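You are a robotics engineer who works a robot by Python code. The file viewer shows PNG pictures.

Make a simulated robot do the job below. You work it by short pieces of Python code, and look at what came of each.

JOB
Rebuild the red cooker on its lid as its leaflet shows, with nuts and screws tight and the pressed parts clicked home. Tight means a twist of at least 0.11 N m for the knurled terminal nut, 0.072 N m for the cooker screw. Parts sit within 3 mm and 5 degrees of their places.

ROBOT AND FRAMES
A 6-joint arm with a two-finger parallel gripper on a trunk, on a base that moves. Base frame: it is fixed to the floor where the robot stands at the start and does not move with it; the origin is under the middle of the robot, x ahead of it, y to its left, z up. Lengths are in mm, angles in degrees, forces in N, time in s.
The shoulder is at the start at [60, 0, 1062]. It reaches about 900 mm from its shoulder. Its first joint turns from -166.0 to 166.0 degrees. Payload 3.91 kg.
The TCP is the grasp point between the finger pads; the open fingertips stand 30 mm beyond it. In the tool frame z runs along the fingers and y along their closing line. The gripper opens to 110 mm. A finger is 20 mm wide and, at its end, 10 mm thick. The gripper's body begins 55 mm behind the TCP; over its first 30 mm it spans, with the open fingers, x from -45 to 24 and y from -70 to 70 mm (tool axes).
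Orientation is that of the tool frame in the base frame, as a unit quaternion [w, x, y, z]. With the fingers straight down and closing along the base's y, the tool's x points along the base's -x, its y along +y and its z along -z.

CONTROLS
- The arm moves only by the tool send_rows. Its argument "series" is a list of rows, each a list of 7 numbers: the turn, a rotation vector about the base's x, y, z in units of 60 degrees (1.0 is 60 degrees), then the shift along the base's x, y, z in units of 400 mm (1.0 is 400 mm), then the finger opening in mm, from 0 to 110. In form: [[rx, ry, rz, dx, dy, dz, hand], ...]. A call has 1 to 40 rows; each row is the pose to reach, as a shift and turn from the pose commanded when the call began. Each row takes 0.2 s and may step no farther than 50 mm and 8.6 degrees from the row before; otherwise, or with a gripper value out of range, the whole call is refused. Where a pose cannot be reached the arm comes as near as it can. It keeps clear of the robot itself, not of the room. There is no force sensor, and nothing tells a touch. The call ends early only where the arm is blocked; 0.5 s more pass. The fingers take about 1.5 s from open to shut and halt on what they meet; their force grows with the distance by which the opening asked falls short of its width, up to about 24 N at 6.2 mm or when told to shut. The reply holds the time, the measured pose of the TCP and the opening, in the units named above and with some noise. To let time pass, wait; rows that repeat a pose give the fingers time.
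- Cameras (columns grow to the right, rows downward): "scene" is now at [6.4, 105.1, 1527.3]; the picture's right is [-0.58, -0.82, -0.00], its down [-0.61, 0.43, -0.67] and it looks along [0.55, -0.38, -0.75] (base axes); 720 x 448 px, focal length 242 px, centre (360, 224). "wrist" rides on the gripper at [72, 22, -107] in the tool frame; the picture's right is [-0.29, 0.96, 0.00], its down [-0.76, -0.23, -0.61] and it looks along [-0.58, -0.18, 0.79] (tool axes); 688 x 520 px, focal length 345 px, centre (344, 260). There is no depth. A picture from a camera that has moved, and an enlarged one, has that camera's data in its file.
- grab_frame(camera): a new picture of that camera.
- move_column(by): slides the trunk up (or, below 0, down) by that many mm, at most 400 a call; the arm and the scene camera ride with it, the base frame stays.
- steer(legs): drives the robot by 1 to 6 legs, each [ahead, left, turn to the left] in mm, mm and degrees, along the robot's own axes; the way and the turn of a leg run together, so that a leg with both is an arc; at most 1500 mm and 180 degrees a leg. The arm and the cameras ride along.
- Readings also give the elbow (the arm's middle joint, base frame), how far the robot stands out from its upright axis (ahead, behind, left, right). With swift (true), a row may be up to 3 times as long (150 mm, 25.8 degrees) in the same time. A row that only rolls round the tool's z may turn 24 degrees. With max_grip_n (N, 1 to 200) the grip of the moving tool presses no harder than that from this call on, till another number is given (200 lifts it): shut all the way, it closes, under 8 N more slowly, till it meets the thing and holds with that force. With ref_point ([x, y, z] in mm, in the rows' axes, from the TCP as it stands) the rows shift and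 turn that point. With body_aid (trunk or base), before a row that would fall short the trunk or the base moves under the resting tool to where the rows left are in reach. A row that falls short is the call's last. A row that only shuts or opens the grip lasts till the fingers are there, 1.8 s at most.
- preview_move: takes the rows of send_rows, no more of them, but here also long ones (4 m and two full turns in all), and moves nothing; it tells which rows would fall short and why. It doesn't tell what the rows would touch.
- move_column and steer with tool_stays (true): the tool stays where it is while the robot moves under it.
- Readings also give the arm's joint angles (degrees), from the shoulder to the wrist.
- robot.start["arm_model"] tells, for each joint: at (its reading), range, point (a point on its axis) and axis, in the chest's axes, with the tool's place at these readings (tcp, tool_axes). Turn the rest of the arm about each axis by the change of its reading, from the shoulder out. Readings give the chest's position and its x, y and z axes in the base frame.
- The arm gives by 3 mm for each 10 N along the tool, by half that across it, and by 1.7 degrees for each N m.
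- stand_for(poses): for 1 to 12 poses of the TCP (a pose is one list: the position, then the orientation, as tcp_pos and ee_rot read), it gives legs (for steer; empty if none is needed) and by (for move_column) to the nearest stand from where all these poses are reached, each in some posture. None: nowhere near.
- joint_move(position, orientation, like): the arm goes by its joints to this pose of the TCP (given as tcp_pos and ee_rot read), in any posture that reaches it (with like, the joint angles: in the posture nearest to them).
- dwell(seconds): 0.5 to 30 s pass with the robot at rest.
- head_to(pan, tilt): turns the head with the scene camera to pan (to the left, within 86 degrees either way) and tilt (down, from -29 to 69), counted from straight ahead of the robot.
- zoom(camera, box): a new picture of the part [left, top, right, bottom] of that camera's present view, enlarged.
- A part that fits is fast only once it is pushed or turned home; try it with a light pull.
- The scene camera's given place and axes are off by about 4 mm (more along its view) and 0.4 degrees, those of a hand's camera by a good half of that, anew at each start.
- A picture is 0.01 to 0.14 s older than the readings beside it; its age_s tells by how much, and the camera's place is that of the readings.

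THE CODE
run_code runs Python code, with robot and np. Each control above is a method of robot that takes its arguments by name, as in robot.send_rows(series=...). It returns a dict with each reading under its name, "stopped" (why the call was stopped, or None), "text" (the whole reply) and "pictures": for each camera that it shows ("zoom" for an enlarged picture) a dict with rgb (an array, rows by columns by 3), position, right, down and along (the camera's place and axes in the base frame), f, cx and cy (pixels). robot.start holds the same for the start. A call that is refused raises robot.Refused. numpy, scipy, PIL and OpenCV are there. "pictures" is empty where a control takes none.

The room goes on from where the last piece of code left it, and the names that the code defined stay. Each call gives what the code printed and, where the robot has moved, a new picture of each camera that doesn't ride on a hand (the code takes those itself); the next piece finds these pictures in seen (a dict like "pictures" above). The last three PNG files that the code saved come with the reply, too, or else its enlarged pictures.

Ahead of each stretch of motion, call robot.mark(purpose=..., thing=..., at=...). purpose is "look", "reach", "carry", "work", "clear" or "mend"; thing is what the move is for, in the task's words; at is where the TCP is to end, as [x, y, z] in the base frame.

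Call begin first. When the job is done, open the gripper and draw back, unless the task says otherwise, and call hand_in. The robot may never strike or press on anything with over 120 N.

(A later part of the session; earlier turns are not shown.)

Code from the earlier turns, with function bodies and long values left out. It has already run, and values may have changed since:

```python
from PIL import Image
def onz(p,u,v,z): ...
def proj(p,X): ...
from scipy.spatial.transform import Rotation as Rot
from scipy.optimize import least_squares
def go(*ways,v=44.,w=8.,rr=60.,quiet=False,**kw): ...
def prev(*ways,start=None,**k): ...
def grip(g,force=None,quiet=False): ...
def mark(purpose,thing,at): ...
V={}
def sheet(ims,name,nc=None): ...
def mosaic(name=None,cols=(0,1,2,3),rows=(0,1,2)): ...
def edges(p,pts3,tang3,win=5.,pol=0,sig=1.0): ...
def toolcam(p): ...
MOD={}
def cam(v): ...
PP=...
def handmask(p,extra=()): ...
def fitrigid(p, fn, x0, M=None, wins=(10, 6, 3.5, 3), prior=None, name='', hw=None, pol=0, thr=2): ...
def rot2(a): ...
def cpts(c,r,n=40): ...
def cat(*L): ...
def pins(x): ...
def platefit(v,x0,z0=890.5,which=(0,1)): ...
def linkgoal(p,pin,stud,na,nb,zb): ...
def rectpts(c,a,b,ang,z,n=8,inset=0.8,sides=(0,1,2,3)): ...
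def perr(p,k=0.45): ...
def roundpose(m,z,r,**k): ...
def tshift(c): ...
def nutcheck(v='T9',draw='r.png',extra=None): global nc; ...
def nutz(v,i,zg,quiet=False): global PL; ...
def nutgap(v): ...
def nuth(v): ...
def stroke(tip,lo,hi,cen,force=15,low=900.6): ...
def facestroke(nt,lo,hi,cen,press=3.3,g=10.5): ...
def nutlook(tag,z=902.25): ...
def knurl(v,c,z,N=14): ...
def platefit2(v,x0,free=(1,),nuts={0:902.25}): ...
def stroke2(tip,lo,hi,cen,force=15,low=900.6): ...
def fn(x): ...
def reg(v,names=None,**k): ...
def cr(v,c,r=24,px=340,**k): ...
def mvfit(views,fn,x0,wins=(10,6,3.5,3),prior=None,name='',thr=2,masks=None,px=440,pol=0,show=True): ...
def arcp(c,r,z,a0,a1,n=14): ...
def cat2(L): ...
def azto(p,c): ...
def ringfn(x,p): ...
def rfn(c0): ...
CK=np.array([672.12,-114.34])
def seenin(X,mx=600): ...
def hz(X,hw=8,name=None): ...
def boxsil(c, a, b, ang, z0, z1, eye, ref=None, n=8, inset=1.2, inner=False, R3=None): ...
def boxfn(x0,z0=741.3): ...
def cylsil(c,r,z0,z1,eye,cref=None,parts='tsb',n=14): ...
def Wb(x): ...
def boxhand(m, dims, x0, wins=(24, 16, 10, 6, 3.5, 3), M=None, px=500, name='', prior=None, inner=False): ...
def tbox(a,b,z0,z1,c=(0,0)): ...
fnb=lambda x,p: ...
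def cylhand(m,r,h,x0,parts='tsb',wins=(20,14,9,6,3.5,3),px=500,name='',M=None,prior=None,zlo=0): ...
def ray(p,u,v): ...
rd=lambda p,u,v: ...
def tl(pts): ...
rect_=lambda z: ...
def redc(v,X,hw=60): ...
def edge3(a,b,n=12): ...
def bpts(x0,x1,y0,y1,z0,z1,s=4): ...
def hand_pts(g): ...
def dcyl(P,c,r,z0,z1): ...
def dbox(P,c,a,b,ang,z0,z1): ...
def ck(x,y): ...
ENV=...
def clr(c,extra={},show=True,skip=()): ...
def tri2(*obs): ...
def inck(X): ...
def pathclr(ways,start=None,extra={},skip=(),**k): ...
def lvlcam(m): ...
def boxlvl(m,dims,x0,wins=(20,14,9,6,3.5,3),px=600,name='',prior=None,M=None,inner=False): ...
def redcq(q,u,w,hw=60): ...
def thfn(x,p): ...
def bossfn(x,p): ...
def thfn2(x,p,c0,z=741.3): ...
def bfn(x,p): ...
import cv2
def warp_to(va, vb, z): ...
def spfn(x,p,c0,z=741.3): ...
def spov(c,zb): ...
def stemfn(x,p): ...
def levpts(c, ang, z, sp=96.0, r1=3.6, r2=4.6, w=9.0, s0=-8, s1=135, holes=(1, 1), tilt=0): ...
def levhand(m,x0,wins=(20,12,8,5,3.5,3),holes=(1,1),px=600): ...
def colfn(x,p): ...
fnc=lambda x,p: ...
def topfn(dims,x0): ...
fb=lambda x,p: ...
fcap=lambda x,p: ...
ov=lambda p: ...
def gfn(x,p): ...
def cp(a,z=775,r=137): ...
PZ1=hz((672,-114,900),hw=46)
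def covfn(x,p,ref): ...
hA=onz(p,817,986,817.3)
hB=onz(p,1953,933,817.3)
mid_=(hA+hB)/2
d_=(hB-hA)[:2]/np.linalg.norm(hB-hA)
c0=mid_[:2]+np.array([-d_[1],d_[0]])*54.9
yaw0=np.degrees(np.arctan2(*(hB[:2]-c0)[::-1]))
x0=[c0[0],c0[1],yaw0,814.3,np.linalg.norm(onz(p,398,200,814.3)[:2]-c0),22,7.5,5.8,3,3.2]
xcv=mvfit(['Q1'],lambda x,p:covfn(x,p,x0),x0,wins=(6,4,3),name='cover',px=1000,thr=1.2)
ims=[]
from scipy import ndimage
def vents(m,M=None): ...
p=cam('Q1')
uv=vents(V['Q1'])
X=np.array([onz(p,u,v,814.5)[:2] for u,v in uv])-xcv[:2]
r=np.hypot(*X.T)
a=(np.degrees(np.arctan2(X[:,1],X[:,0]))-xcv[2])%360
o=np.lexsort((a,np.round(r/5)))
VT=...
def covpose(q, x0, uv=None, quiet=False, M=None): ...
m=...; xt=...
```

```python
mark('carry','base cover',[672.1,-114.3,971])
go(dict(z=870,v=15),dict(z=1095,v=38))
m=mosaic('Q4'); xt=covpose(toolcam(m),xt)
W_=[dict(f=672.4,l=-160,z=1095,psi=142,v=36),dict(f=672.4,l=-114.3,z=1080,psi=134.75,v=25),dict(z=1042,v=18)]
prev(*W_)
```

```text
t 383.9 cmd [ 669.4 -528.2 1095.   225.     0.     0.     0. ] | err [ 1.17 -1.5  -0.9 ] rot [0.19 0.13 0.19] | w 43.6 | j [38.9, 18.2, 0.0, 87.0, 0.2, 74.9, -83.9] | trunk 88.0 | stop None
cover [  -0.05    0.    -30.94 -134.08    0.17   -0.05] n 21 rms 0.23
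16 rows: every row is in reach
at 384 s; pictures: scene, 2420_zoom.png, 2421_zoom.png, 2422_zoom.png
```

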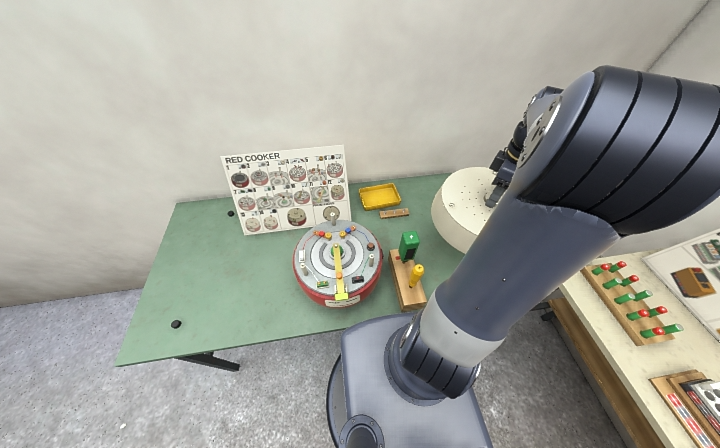

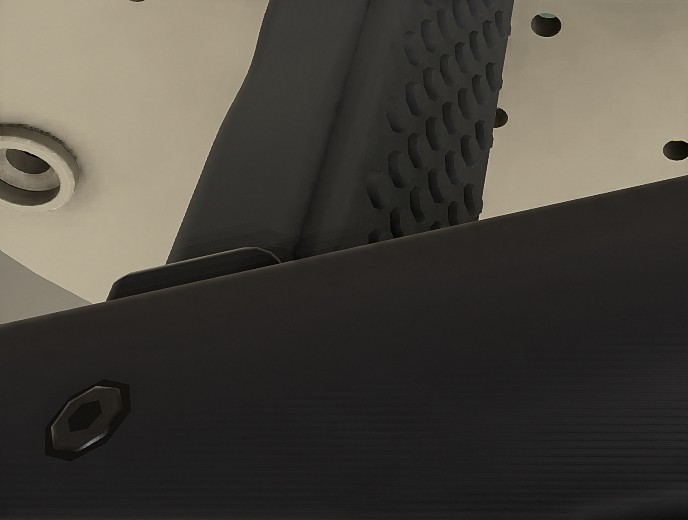

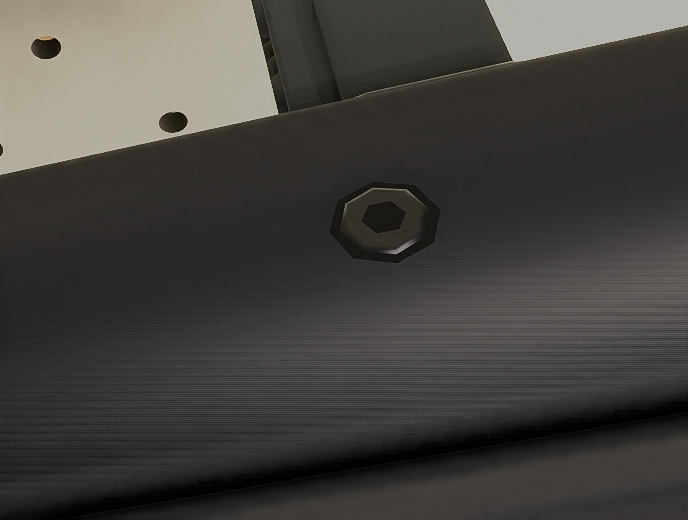

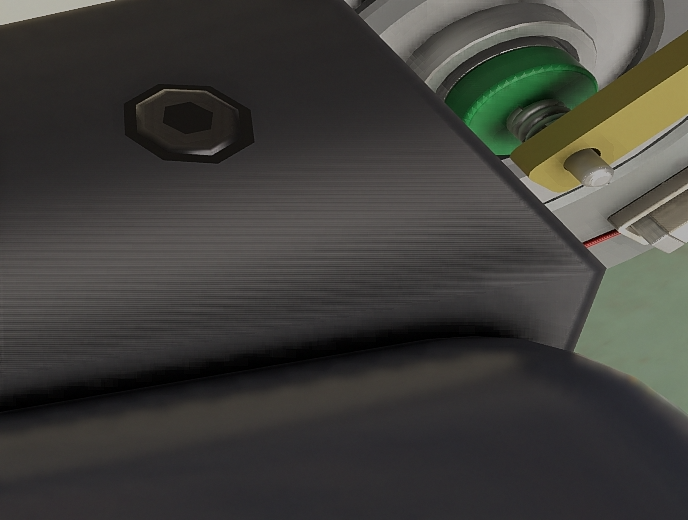

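```python
W_=[dict(f=672.4,l=-160,z=1095,psi=142,v=36),dict(f=672.4,l=-114.3,z=1080,psi=134.75,v=25),dict(z=1046,v=18)]
go(*W_)
m=mosaic('Q5'); xt=covpose(toolcam(m),xt)
PZ3=hz((640,-114,930),hw=52); PZ4=hz((540,-116,930),hw=25)
Image.fromarray(PZ3['rgb']).resize((1440,896),Image.LANCZOS).save('b.png'); Image.fromarray(PZ4['rgb']).resize((1080,672),Image.LANCZOS).save('c.png')
Image.fromarray(m['rgb']).resize((1376,780)).save('a.png')
```

```text
t 388.1 cmd [ 672.4  -114.3  1046.    134.75    0.      0.      0.  ] | err [0.02 1.02 1.  ] rot [-0.02 -0.11  0.07] | w 43.6 | j [-27.1, 15.0, 0.0, 100.0, 0.1, 64.8, 72.5] | trunk 88.0 | stop None
cover [  -0.17   -0.    -30.94 -134.07    0.16   -0.08] n 23 rms 0.22
at 388 s; pictures: scene, b.png, c.png, a.png
```

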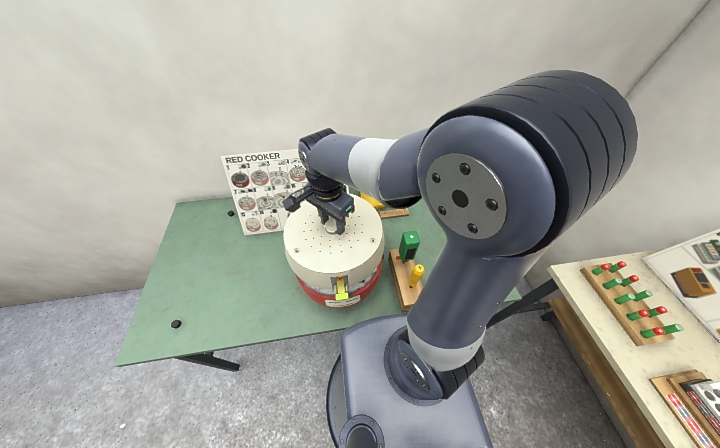

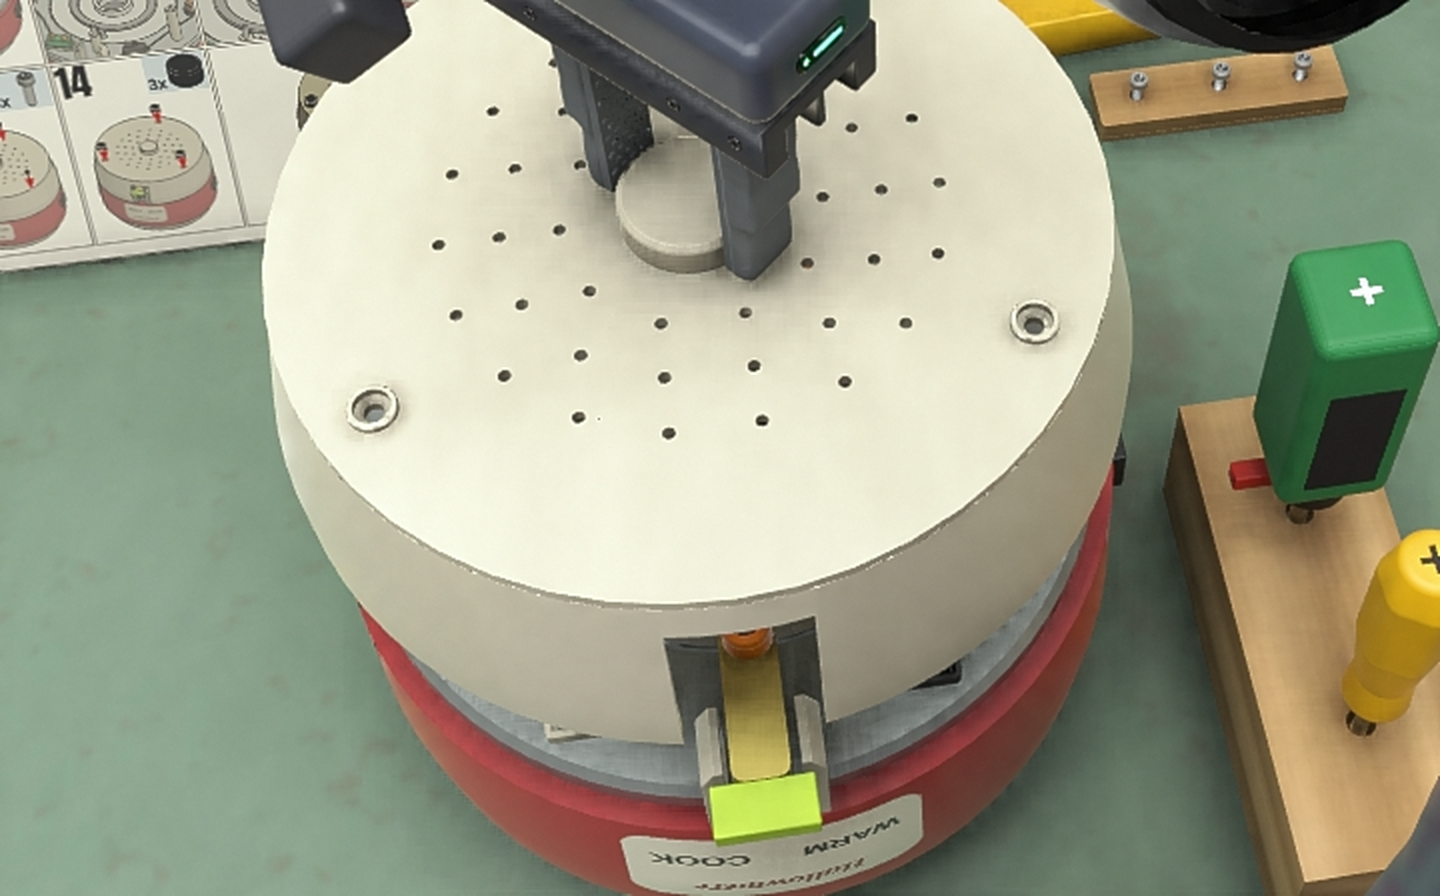

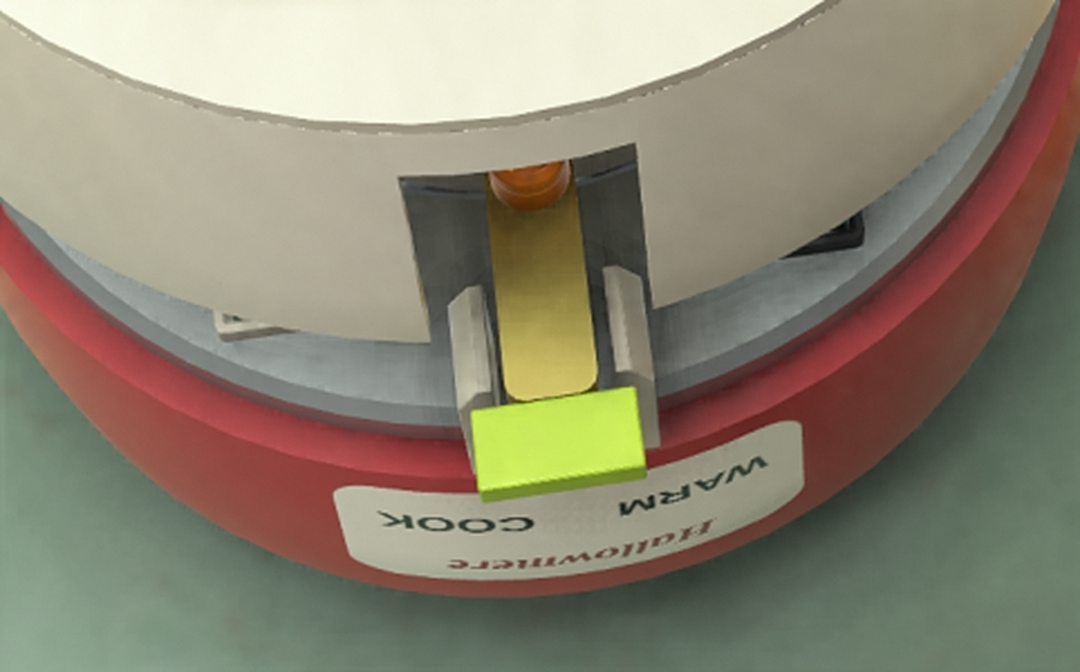

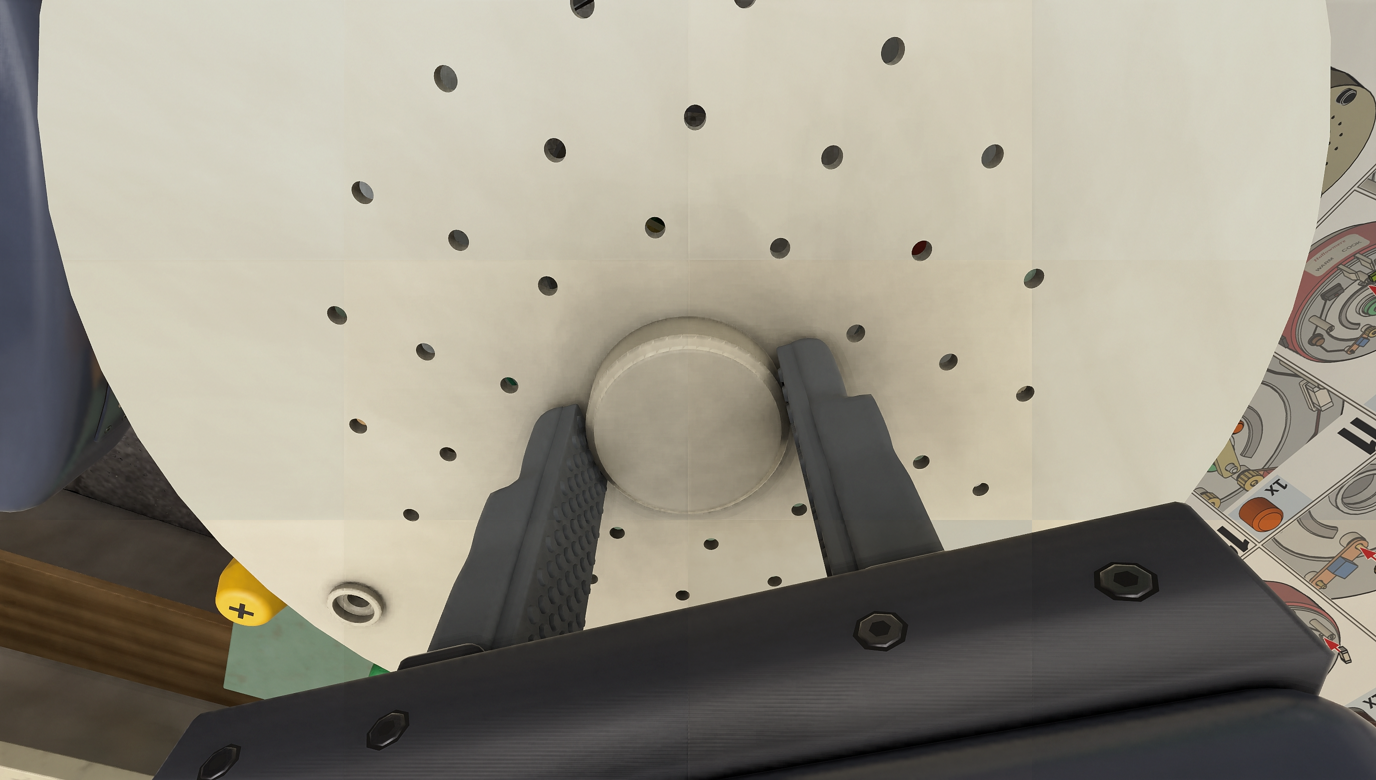

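```python
def dots(q,P3,rad=5):
    g=q['rgb'].astype(float).mean(2); out=[]
    for u,v in proj(q,P3):
        u0,v0=int(u),int(v)
        if not(rad+2<u0<g.shape[1]-rad-2 and rad+2<v0<g.shape[0]-rad-2): out.append((np.nan,np.nan)); continue
        sub=g[v0-rad:v0+rad+1,u0-rad:u0+rad+1]; bg=np.percentile(sub,75); w=np.clip(bg*0.85-sub,0,None)
        edge=np.r_[sub[0],sub[-1],sub[:,0],sub[:,-1]].min()
        if w.sum()<50 or edge<0.7*bg or bg<120: out.append((np.nan,np.nan)); continue
        yy,xx=np.mgrid[-rad:rad+1,-rad:rad+1]; out.append((u0+0.5+(w*xx).sum()/w.sum(),v0+0.5+(w*yy).sum()/w.sum()))
    return np.array(out)
POSTS=np.array([[618.68,-210.32,936.9],[615.76,-20.06,936.9],[781.96,-112.7,936.9]])
d=dots(PZ1,POSTS,7); print('posts resid px',d-proj(PZ1,POSTS)); print([np.round(onz(PZ1,u,v,936.9)-P_,2) for (u,v),P_ in zip(d,POSTS)])
def covhead(q,x0,rad=5):
    x=np.array(x0,float); P3=lambda x:np.c_[VT[:,:2]@rot2(x[3]).T+x[:2],np.full(len(VT),x[2])]
    for it in range(2):
        d=dots(q,P3(x),rad); k=~np.isnan(d[:,0])
        s=least_squares(lambda y:(proj(q,P3(y))-d)[k].ravel(),x,loss='cauchy',f_scale=0.4); x=s.x
    s2=least_squares(lambda y:(proj(q,P3([y[0],y[1],x0[2],y[2]]))-d)[k].ravel(),[x[0],x[1],x[3]],loss='cauchy',f_scale=0.4)
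    print('cover(head)',np.round(x,2),'z fixed',np.round(s2.x,2),'n',k.sum(),'rms %.2f'%np.sqrt((s.fun**2).mean())); return x
xh_=covhead(PZ3,[672.4,-114.3,1015,0.87],6)
print(PZ1['position'],PZ3['position'],PZ4['position'])
```

```text
posts resid px [[ 1.25 -0.59]
 [ 1.56 -1.27]
 [  nan   nan]]
[array([ 0.29, -0.75,  0.  ]), array([ 0.67, -0.83,  0.  ]), array([nan, nan, nan])]
cover(head) [ 673.5  -114.94 1015.81    0.92] z fixed [ 674.03 -114.91    0.91] n 29 rms 0.16
[ 305.36 -136.05 1530.98] [ 305.22 -134.67 1530.78] [ 305.22 -134.67 1530.78]
at 388 s; pictures: none, as the robot has not moved
```

```python
print(PZ1['along'],PZ3['along'],PZ1['cx'],PZ1['cy'],PZ1['f'],PZ3['cx'],PZ3['cy'],PZ3['f'])
def hcal(q0):
    # fit head pose (rotation + small shift) on the deck circle, well, and posts
    def mk(y):
        q=dict(q0); R_=Rot.from_rotvec(np.radians(y[:3])).as_matrix()
        for k in ('right','down','along'): q[k]=R_@q0[k]
        q['position']=q0['position']+y[3:6]; return q
    y=np.zeros(6)
    def fn(q):
        L_=[arcp(MOD['well']['x'][:2],MOD['well']['x'][3],881.4,0,357,90),arcp(MOD['deck']['x'][:2],MOD['deck']['x'][3],MOD['deck']['x'][2],100,260,50)]
        L_+=[arcp(MOD[n]['x'][:2],MOD[n]['x'][3],MOD[n]['x'][2],0,345,24) for n in ('postR','postL','postB')]
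        return cat2(L_)
    X,T_=fn(q0)
    for win in (3,2,1.5):
        e,nn,st=edges(mk(y),X,T_,win,0); ok=st>4
        s=least_squares(lambda y:np.r_[((proj(mk(y),X)-e)*nn).sum(1)[ok]/0.25,y[:3]/0.3,y[3:]/1.5],y,loss='cauchy',f_scale=1.5); y=s.x
    print(y,np.median(np.abs(s.fun[:ok.sum()]))*0.25,ok.sum()); return mk(y)
HC=hcal(PZ1)
def useHC(q):
    q=dict(q)
    for k in ('position','right','down','along'): q[k]=HC[k]
    return q
q3=useHC(PZ3)
# landmark check: white cross on the green driver and screw heads
def cen(q,X,rad,fn):
    u,v=proj(q,np.array(X,float)); u0,v0=int(u),int(v); sub=q['rgb'][v0-rad:v0+rad+1,u0-rad:u0+rad+1].astype(float); w=fn(sub); yy,xx=np.mgrid[-rad:rad+1,-rad:rad+1]
    return onz(q,u0+0.5+(w*xx).sum()/w.sum(),v0+0.5+(w*yy).sum()/w.sum(),X[2])
grey=lambda s:np.clip(s[...,2]-0.8*s[...,0],0,None)
for X in ([903.3,-320.2,762],[903.6,-361,762]): print(cen(HC,X,9,grey),cen(q3,X,8,grey))
xh_=covhead(q3,[672.4,-114.3,1015.5,0.87],6)
```

```text
[ 0.58 -0.08 -0.81] [ 0.58 -0.08 -0.81] 475.4 95.4 1175.8 460.6 90.9 1040.1
[-0.08 -0.17  0.07 -2.34  1.39 -1.13] 0.025079595685112477 199
[ 902.15 -318.93  762.  ] [ 902.56 -319.54  762.  ]
[ 903.78 -359.18  762.  ] [ 902.58 -359.39  762.  ]
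cover(head) [ 672.6  -114.79 1015.99    0.99] z fixed [ 672.92 -114.77    0.99] n 29 rms 0.12
at 388 s; pictures: none, as the robot has not moved
```

```python
go(dict(f=672.2,l=-114.1,z=1020,psi=134.65,v=12),dict(z=1008,v=5))
m=mosaic('Q6'); xt=covpose(toolcam(m),xt)
PZ3=useHC(hz((640,-114,930),hw=52)); xh_=covhead(PZ3,[672.3,-114.3,977.5,0.87],6)
PZ4=hz((540,-116,910),hw=25); Image.fromarray(PZ4['rgb']).resize((1080,672),Image.LANCZOS).save('c.png')
```

```text
t 389.7 cmd [ 672.2  -114.1  1008.    134.65    0.      0.      0.  ] | err [ 0.85 -0.65  0.4 ] rot [-0.02 -0.11  0.17] | w 43.6 | j [-27.2, 18.6, 0.0, 103.3, 0.1, 58.0, 72.5] | trunk 88.0 | stop None
cover [  -0.17    0.    -30.99 -134.08    0.17   -0.17] n 24 rms 0.07
cover(head) [ 672.37 -114.63  977.58    1.01] z fixed [ 672.42 -114.63    1.01] n 29 rms 0.11
at 390 s; pictures: scene, c.png
```

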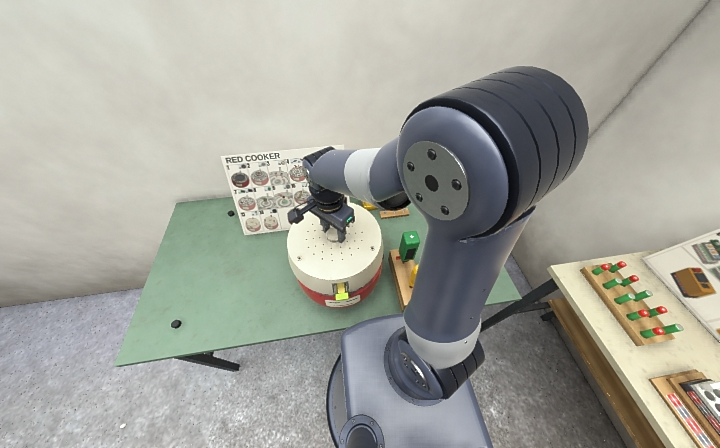

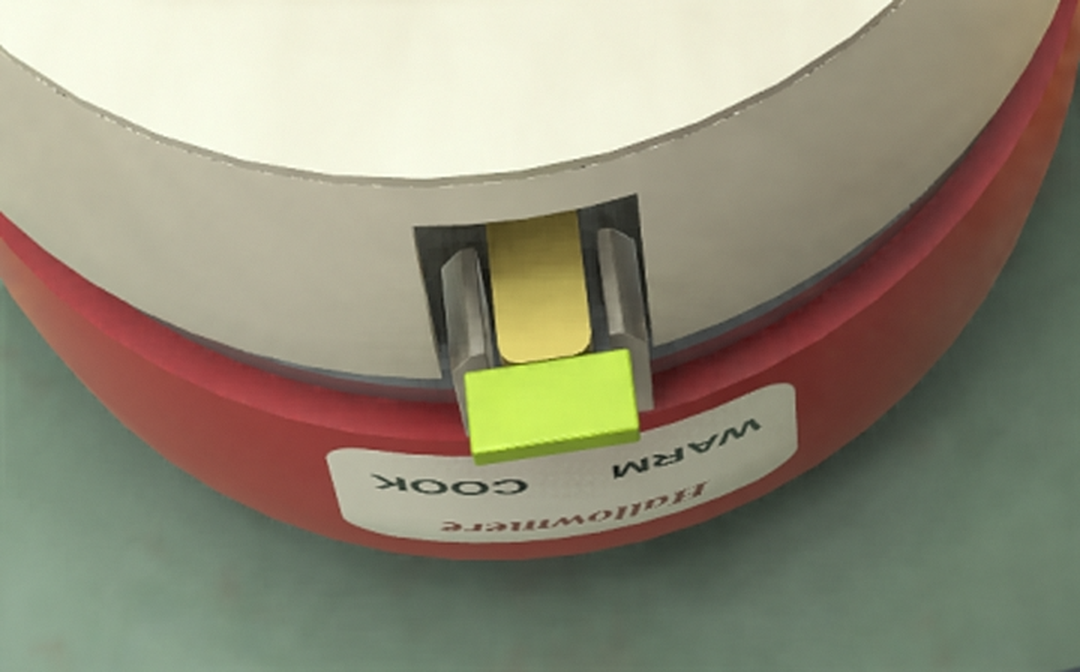

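```python
go(dict(f=672.1,l=-114.0,z=988,psi=134.55,v=8),dict(z=978,v=3.5))
m=mosaic('Q7'); xt=covpose(toolcam(m),xt)
PZ3=useHC(hz((640,-114,930),hw=52)); xh_=covhead(PZ3,[672.3,-114.3,947.5,0.87],6)
PZ4=hz((540,-116,900),hw=25); Image.fromarray(PZ4['rgb']).resize((1080,672),Image.LANCZOS).save('c.png')
```

```text
t 391.5 cmd [ 672.1  -114.    978.    134.55    0.      0.      0.  ] | err [ 1.66  0.51 -0.6 ] rot [ 0.    0.   -0.14] | w 43.6 | j [-27.2, 22.0, 0.0, 105.3, 0.1, 52.7, 73.0] | trunk 88.0 | stop None
cover [  -0.17    0.    -30.99 -134.08    0.17   -0.17] n 25 rms 0.08
cover(head) [ 672.43 -114.84  947.3     0.59] z fixed [ 672.31 -114.85    0.59] n 29 rms 0.12
at 391 s; pictures: scene, c.png
```

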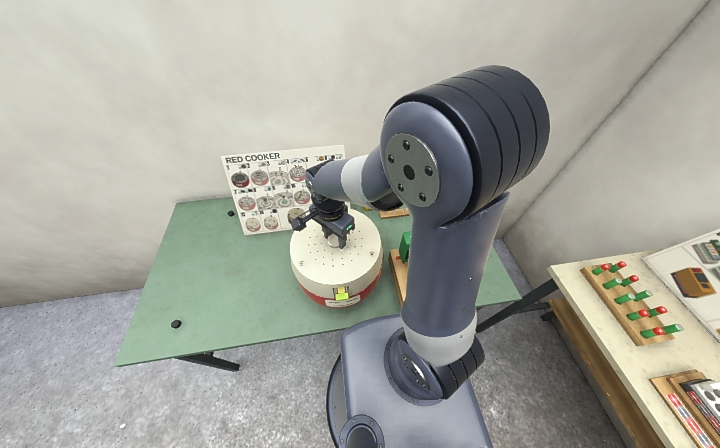

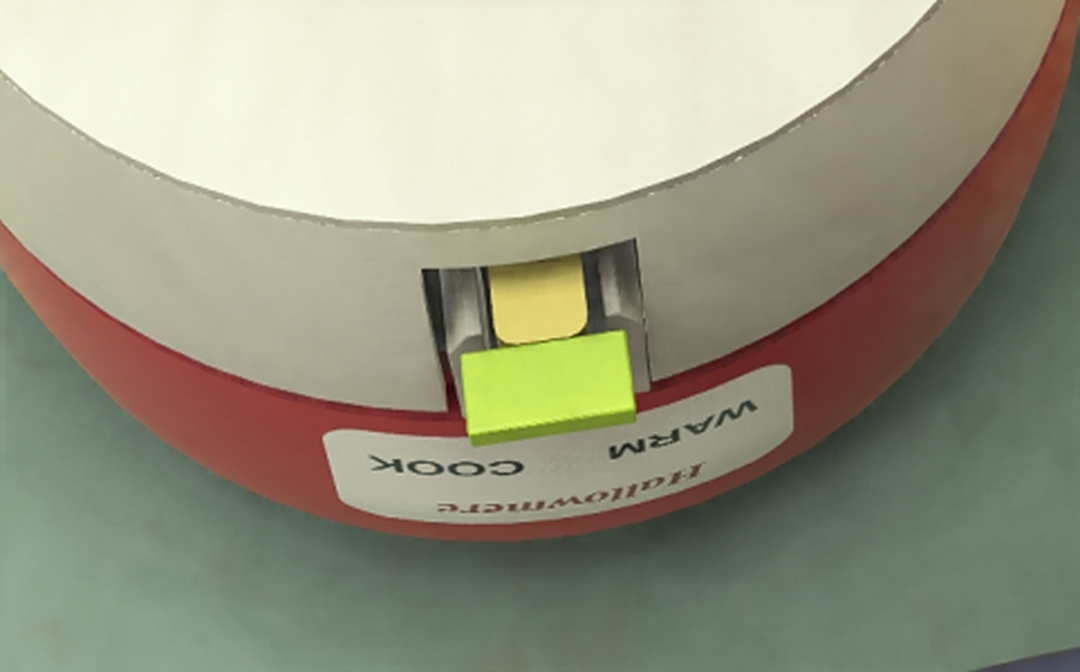

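```python
go(dict(f=672.0,l=-113.8,z=973,psi=134.75,v=2.5),dict(z=969,v=2))
m=mosaic('Q8'); xt=covpose(toolcam(m),xt)
PZ3=useHC(hz((640,-114,930),hw=52)); xh_=covhead(PZ3,[672.3,-114.3,940.5,0.87],6)
ims=[]; q=toolcam(m)
Xc=np.array([xt[0],xt[1],xt[2]])+np.r_[109.85*np.cos(np.radians(xt[3]+240)),109.85*np.sin(np.radians(xt[3]+240)),0]
cr(q,Xc,r=10,px=400)
for P_ in POSTS: cr(hz(P_+[0,0,4],hw=37),P_+[0,0,4],r=11,px=400)
sheet(ims,'a.png',4)
PZ4=hz((540,-116,900),hw=25); Image.fromarray(PZ4['rgb']).resize((1080,672),Image.LANCZOS).save('c.png')
```

```text
t 392.9 cmd [ 672.   -113.8   969.    134.75    0.      0.      0.  ] | err [0.46 0.66 2.2 ] rot [ 0.09 -0.13 -0.18] | w 43.5 | j [-27.1, 22.7, 0.0, 105.9, 0.2, 51.2, 72.9] | trunk 88.0 | stop None
cover [  -0.18   -0.    -30.95 -134.06    0.17   -0.02] n 25 rms 0.10
cover(head) [ 672.43 -114.18  941.06    0.65] z fixed [ 672.75 -114.15    0.65] n 28 rms 0.14
at 393 s; pictures: scene, a.png, c.png
```

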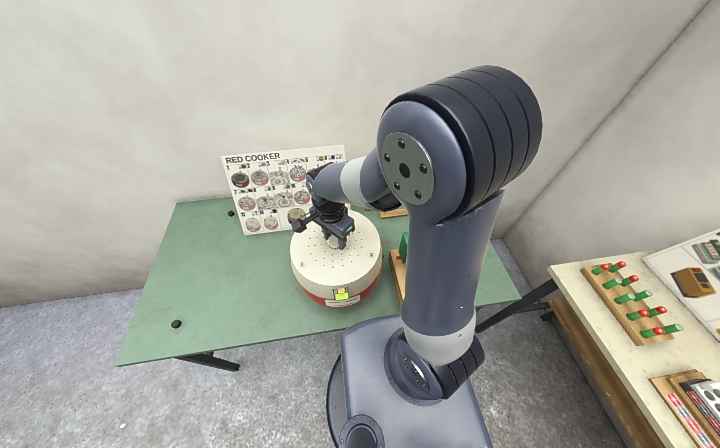

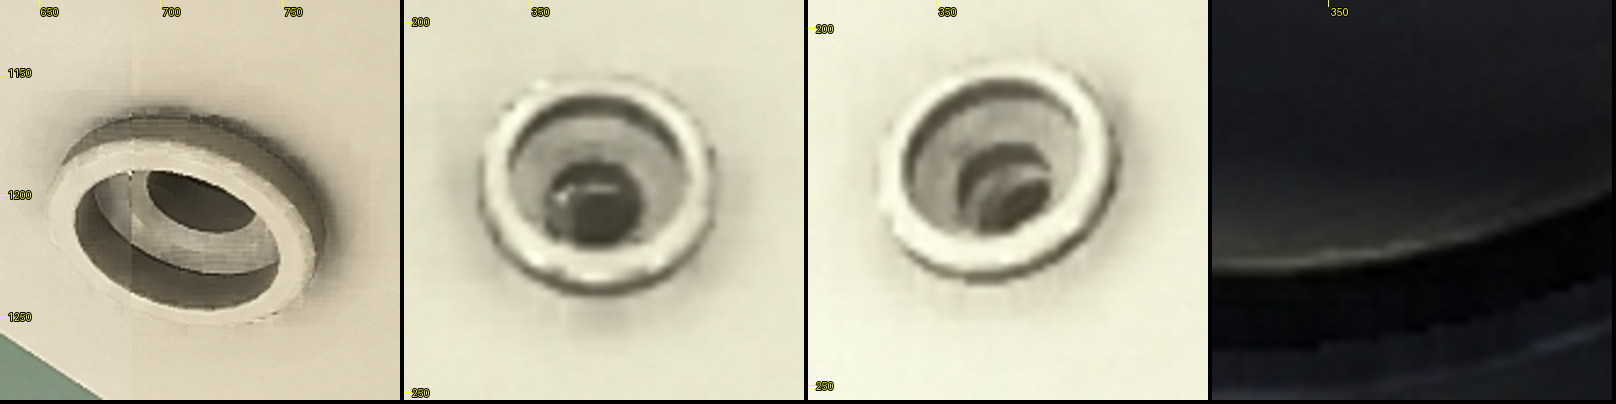

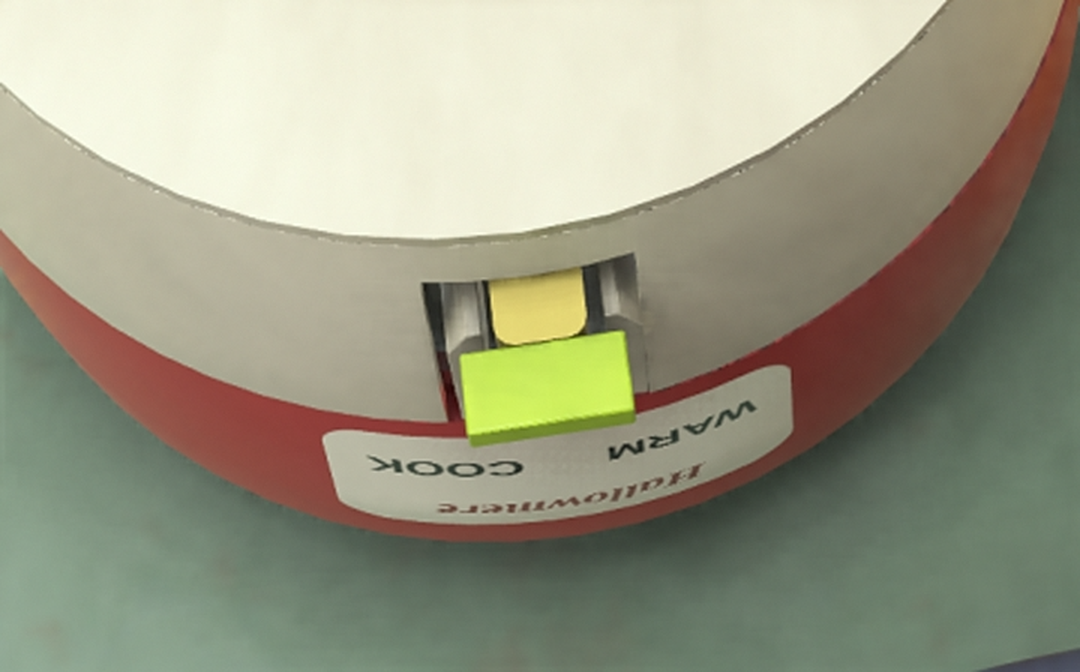

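```python
print(seenin(PP['screw2'],500)[:14]); print(seenin(PP['screw1'],500)[:14]); print(seenin(PP['screw3'],500)[:14])
ims=[]
for v,n in [('N','screw1'),('N','screw2'),('N','screw3'),('G4','screw1'),('G4','screw2'),('G4','screw3')]: cr(v,PP[n]-[0,0,4],r=12,px=440)
sheet(ims,'a.png',3)
```

```text
[('N', 399), ('G5', 418), ('G6', 418), ('G7', 418), ('G4', 429), ('T3', 440), ('T2', 451), ('S2', 456), ('R2', 473), ('S', 479), ('R', 493)]
[('N', 393), ('G6', 407), ('G7', 407), ('G5', 408), ('T3', 419), ('G4', 419), ('T2', 430), ('S2', 436), ('R2', 453), ('S', 455), ('R', 469)]
[('F3', 134), ('F2', 135), ('F1', 170), ('G6', 432), ('G7', 432), ('G5', 433), ('G4', 443), ('T3', 464), ('T2', 475), ('S2', 480), ('R2', 496)]
at 393 s; pictures: a.png
```

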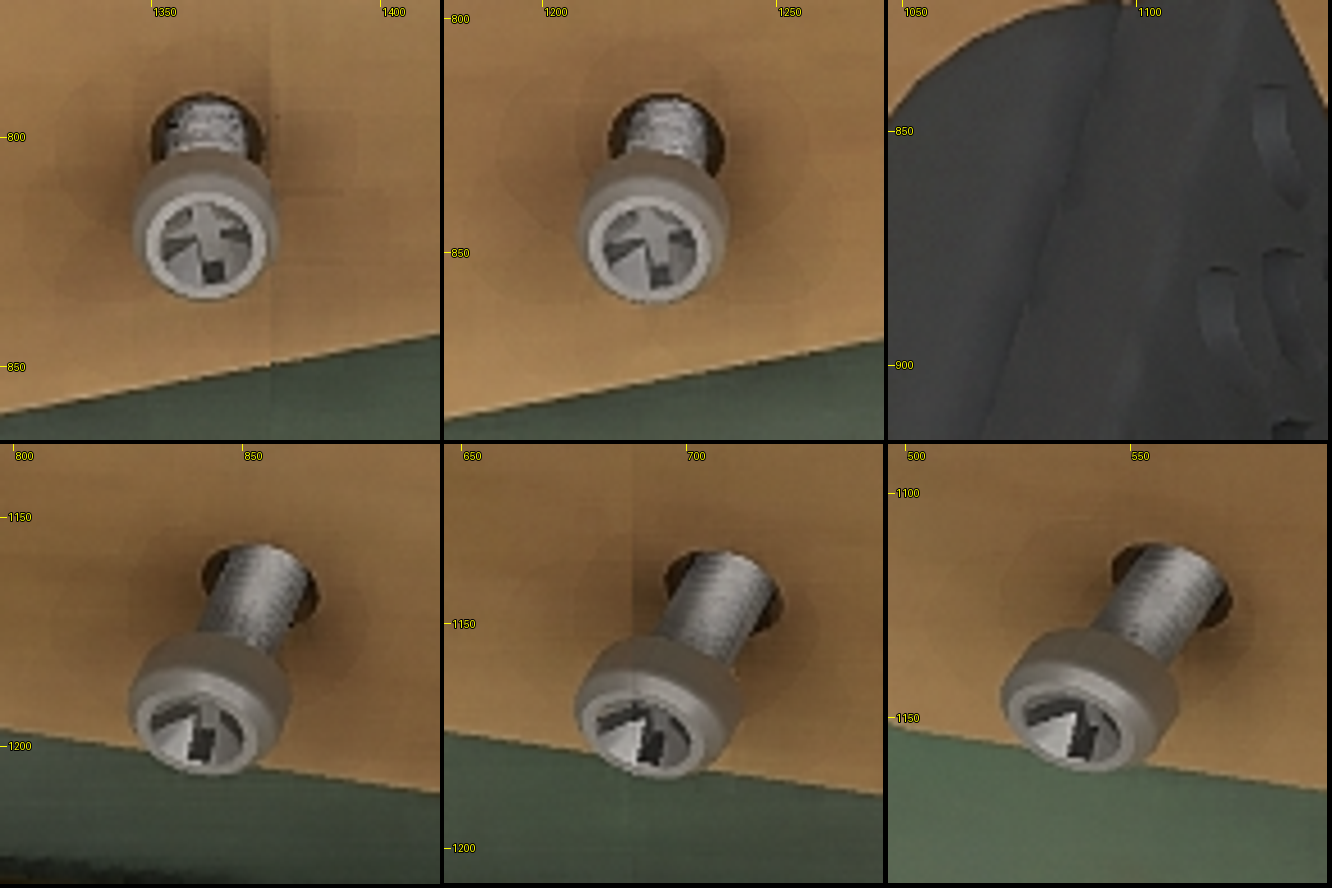

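```python
go(dict(z=972.3,v=4),dict(f=671.65,l=-114.1,z=972.3,psi=134.97),dict(z=969,v=2))
m=mosaic('Q9'); xt=covpose(toolcam(m),xt)
PZ3=useHC(hz((640,-114,930),hw=52)); xh_=covhead(PZ3,[672.3,-114.3,940.7,0.87],6)
ims=[]
for P_ in POSTS[:2]: cr(hz(P_+[0,0,4],hw=37),P_+[0,0,4],r=11,px=400)
sheet(ims,'a.png',4)
```

```text
t 393.9 cmd [ 671.65 -114.1   969.    134.97    0.      0.      0.  ] | err [0.95 0.47 2.1 ] rot [ 0.1  -0.13 -0.31] | w 43.4 | j [-27.1, 22.7, 0.0, 105.8, 0.2, 51.3, 72.6] | trunk 88.0 | stop None
cover [  -0.18   -0.01  -30.91 -134.04    0.14    0.01] n 25 rms 0.09
cover(head) [ 672.43 -114.77  941.3     0.89] z fixed [ 672.78 -114.74    0.89] n 27 rms 0.07
at 394 s; pictures: scene, a.png
```

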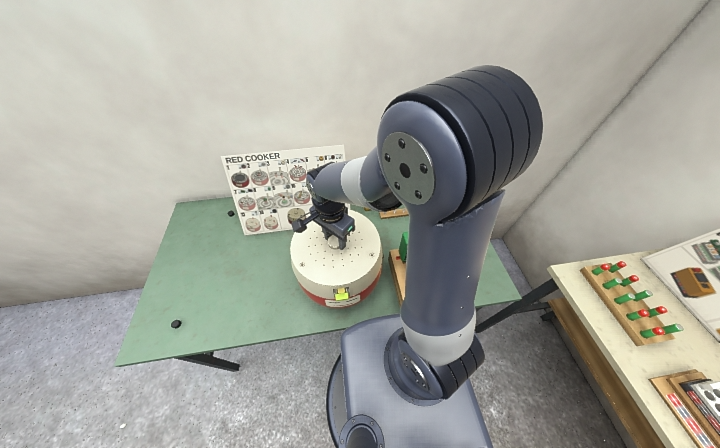

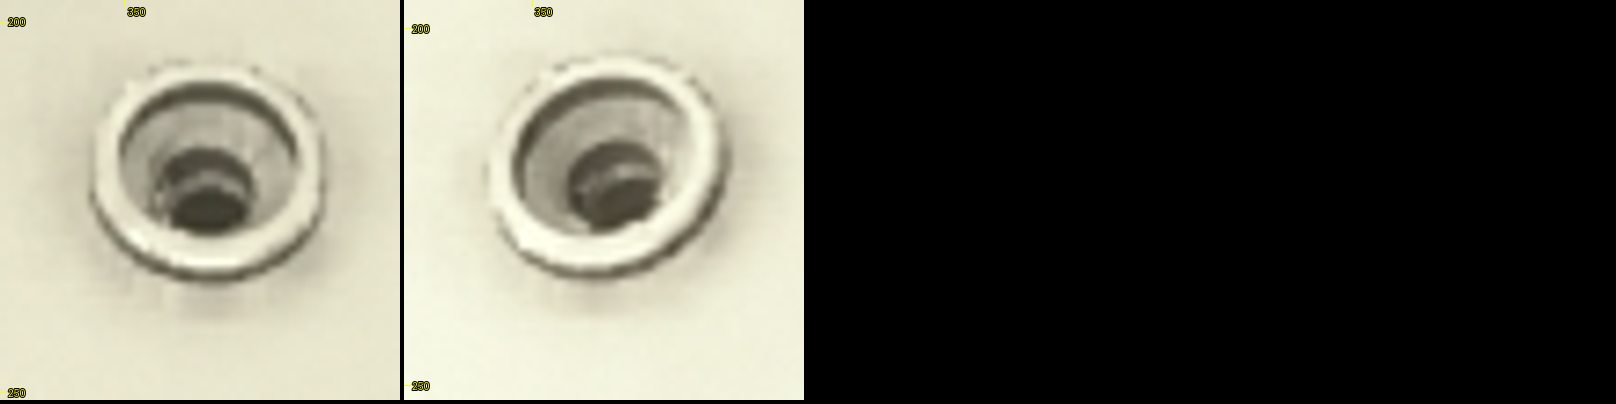

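```python
print(seenin((649.5,-327.5,900),500)); print(seenin((649.5,-327.5,840),500))
ims=[]
for v,X,r in [('G4',(649.5,-327.5,880),80),('N4',(649.5,-327.5,880),80),('M6',(649.5,-327.5,880),80),('R6',(649.5,-327.5,880),80),('R4',(649.5,-327.5,860),60),('Q4',(649.5,-327.5,880),80)]: cr(v,X,r=r,px=520,gain=1.4)
sheet(ims,'a.png',3)
ims=[]
for v,X,r in [('L4',(649.5,-327.5,835),35),('N4',(649.5,-327.5,835),35),('M4',(649.5,-327.5,835),35),('Q3',(649.5,-327.5,830),35),('R4',(649.5,-327.5,835),35),('Q1',(649.5,-327.5,835),35)]: cr(v,X,r=r,px=440,gain=1.6)
sheet(ims,'b.png',3)
```

```text
[('G6', 162), ('G7', 162), ('G5', 164), ('G4', 177), ('M6', 298), ('M5', 303), ('G', 306), ('M4', 312), ('N10', 316), ('N7', 318), ('N11', 319), ('N15', 319), ('N6', 320), ('N8', 320), ('N9', 320), ('N16', 320), ('N17', 321), ('N5', 323), ('A', 324), ('N13', 324), ('N14', 324), ('N4', 327), ('N12', 328), ('Q4', 388)]
[('G6', 213), ('G7', 213), ('G5', 214), ('G4', 229), ('H', 310), ('L6', 312), ('K5', 315), ('K9', 315), ('S6', 318), ('T8', 319), ('T5', 322), ('R6', 325), ('T4', 326), ('K4', 327), ('L5', 327), ('P2', 328), ('P1', 330), ('S4', 332), ('M6', 333), ('R4', 336), ('L4', 336), ('M5', 339), ('M', 340), ('G', 347), ('M4', 350), ('N10', 350), ('N7', 352), ('N11', 353), ('N15', 353), ('N6', 355), ('N8', 355), ('N9', 355), ('N16', 355), ('N17', 356), ('N5', 359), ('N13', 360), ('N14', 360), ('N4', 363), ('N12', 364), ('A', 380), ('Q4', 436)]
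at 394 s; pictures: a.png, b.png
```

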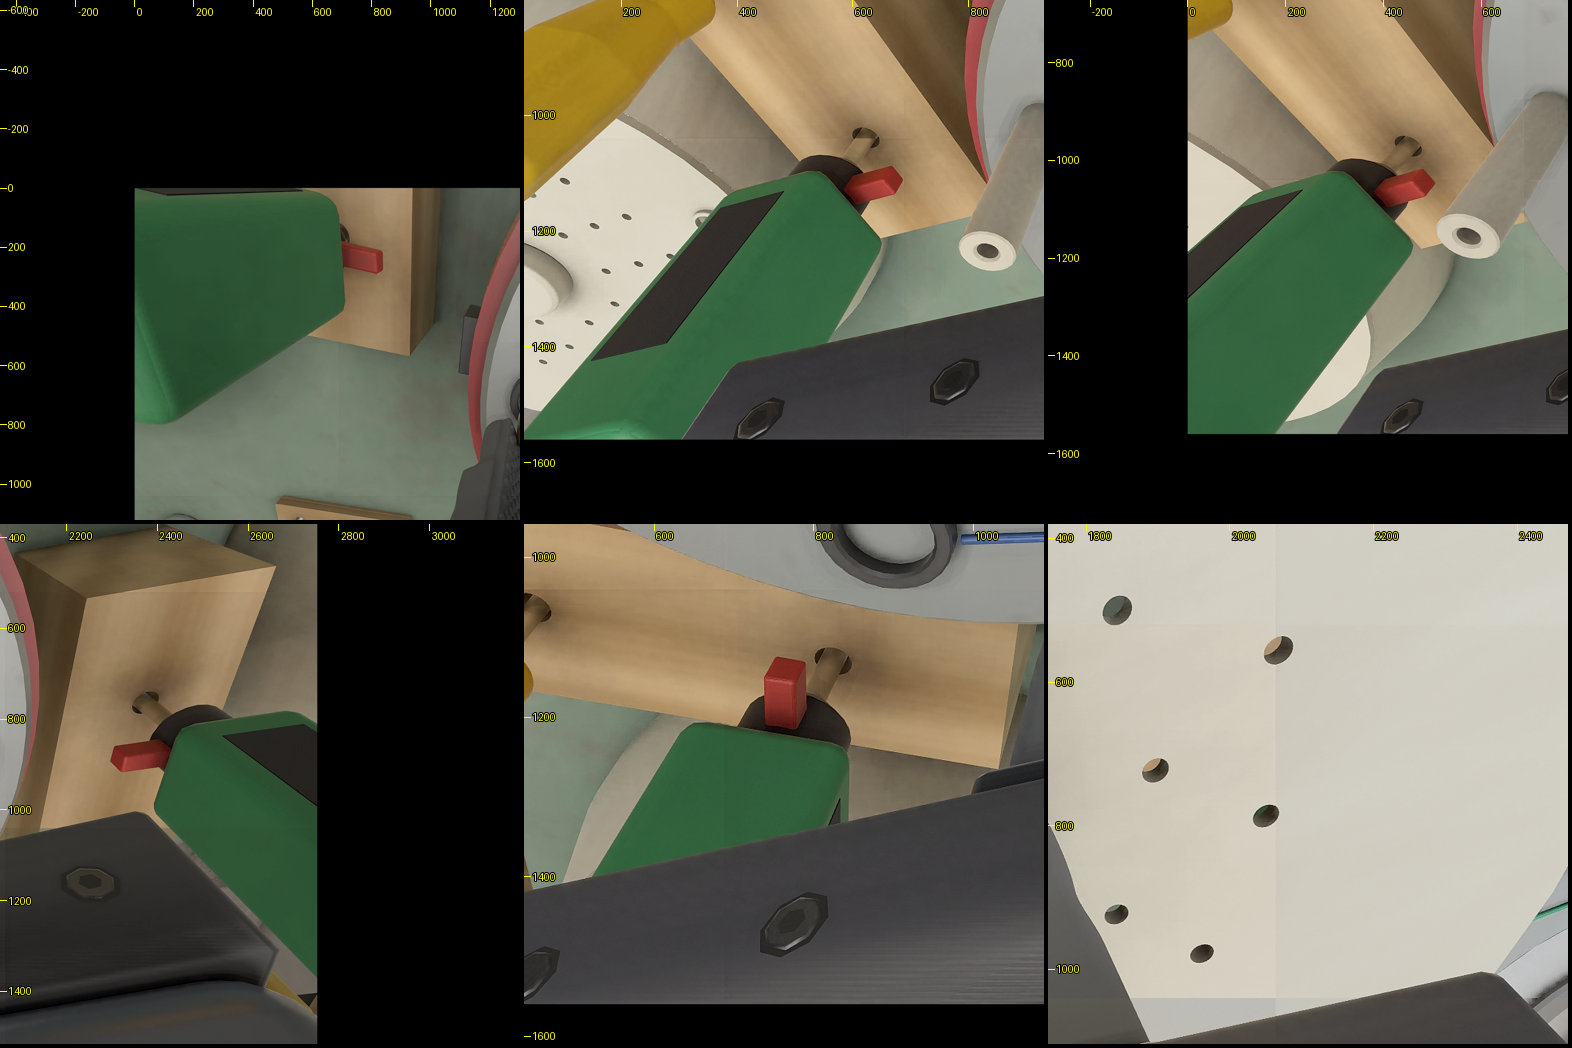

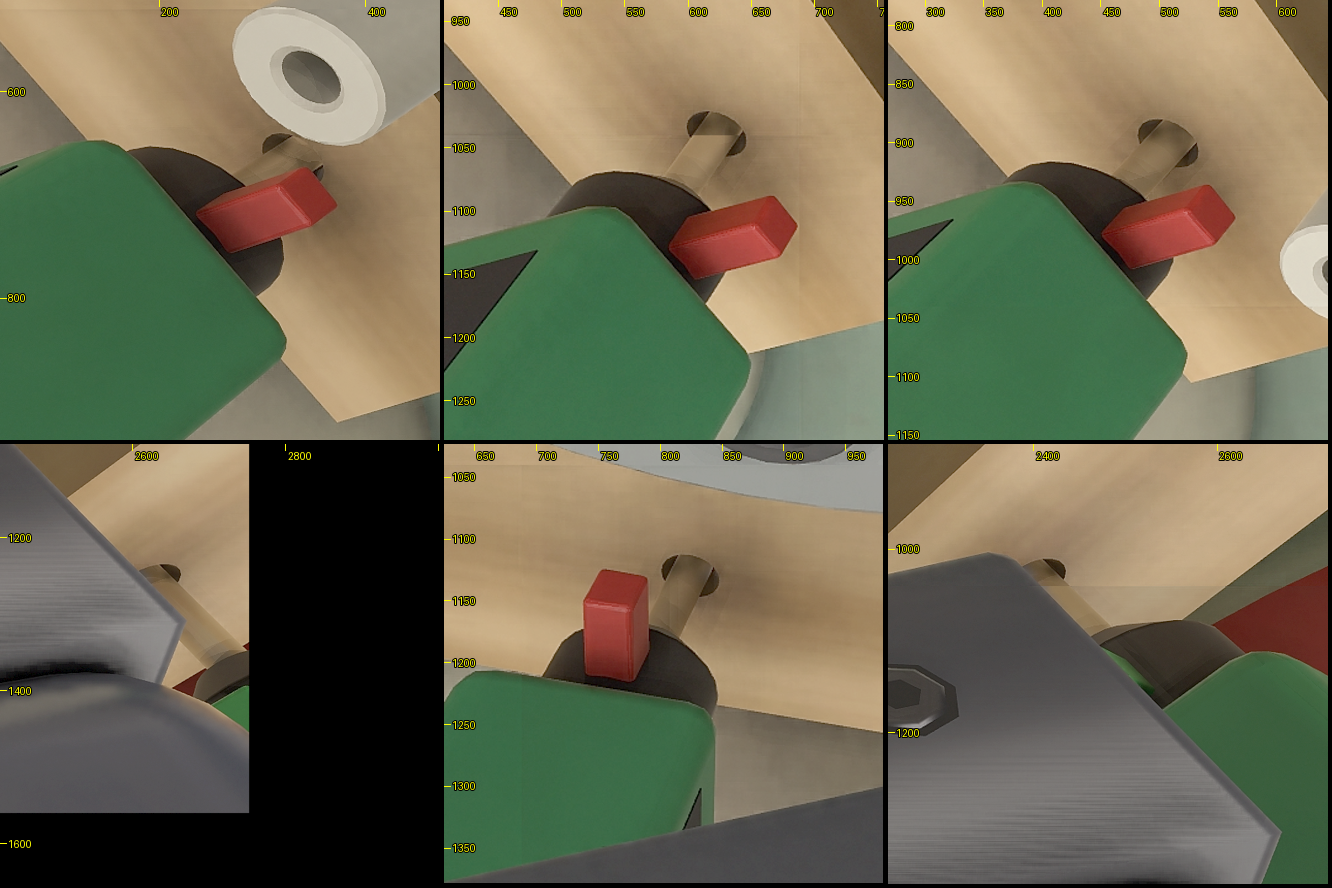

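```python
mark('work','base cover',[672,-114.3,971.5])
go(dict(z=961.5,v=4),quiet=False)
PZ3=useHC(hz((640,-114,930),hw=52)); xh_=covhead(PZ3,[672.3,-114.3,940.7,0.87],6)
for k in ('postR','postL','postB','pivot','finR','finL','blkholder','fuse','lever','cap','cover'): ENV.pop(k,None)
ENV['cooker']=lambda P:dcyl(P,CK,140,741,944); ENV['knob']=lambda P:dcyl(P,CK,22,940,952); ENV['lknob']=lambda P:dbox(P,ck(-148,0),10,17,0.87,910,926)
mark('clear','base cover',[672,-114.3,1005])
go(dict(z=971,v=10),dict(z=971.3,g=52),dict(z=971.5,g=54),quiet=True)
mark('reach','cooker screw',[903.3,-320.2,787])
W_=[dict(z=1003,v=25),dict(f=800,l=-225,z=1003,g=30),dict(f=890,l=-310,z=920,g=20),dict(f=903.3,l=-320.2,z=865),dict(z=822,v=30)]
pathclr(W_)
go(*W_)
m=mosaic('U1')
ims=[]; p=cam('U1'); print(p['tcp'])
cr(p,(903.3,-320.2,758),r=12,px=600); cr(p,(903.6,-361,758),r=12,px=600)
sheet(ims,'a.png',2)
PZ3=useHC(hz((672,-114,930),hw=52)); xh_=covhead(PZ3,[672.3,-114.3,940.7,0.87],6); Image.fromarray(PZ3['rgb']).resize((1440,896),Image.LANCZOS).save('b.png')
```

```text
t 394.8 cmd [ 671.65 -114.1   961.5   134.97    0.      0.      0.  ] | err [1.04 0.51 9.6 ] rot [ 0.1  -0.13 -0.31] | w 43.4 | j [-27.0, 22.9, 0.0, 105.7, 0.2, 51.3, 72.5] | trunk 88.0 | stop None
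cover(head) [ 673.5  -114.57  940.47    0.89] z fixed [ 673.37 -114.58    0.89] n 27 rms 0.07
13 rows {'finger-cooker': (5.1, 0), 'finger-knob': (4.8, 0)}
t 399.0 cmd [ 903.3  -320.2   822.    134.97    0.      0.     20.  ] | err [-0.83  0.35 -2.1 ] rot [-0.13 -0.1   0.17] | w 20.2 | j [4.5, 61.7, 0.0, 67.4, -0.1, 50.7, 40.7] | trunk 88.0 | stop None
[ 902.42 -319.98  820.65]
cover(head) [ 671.41 -114.88  941.44    0.88] z fixed [ 671.86 -114.86    0.88] n 42 rms 0.08
at 399 s; pictures: scene, a.png, b.png
```

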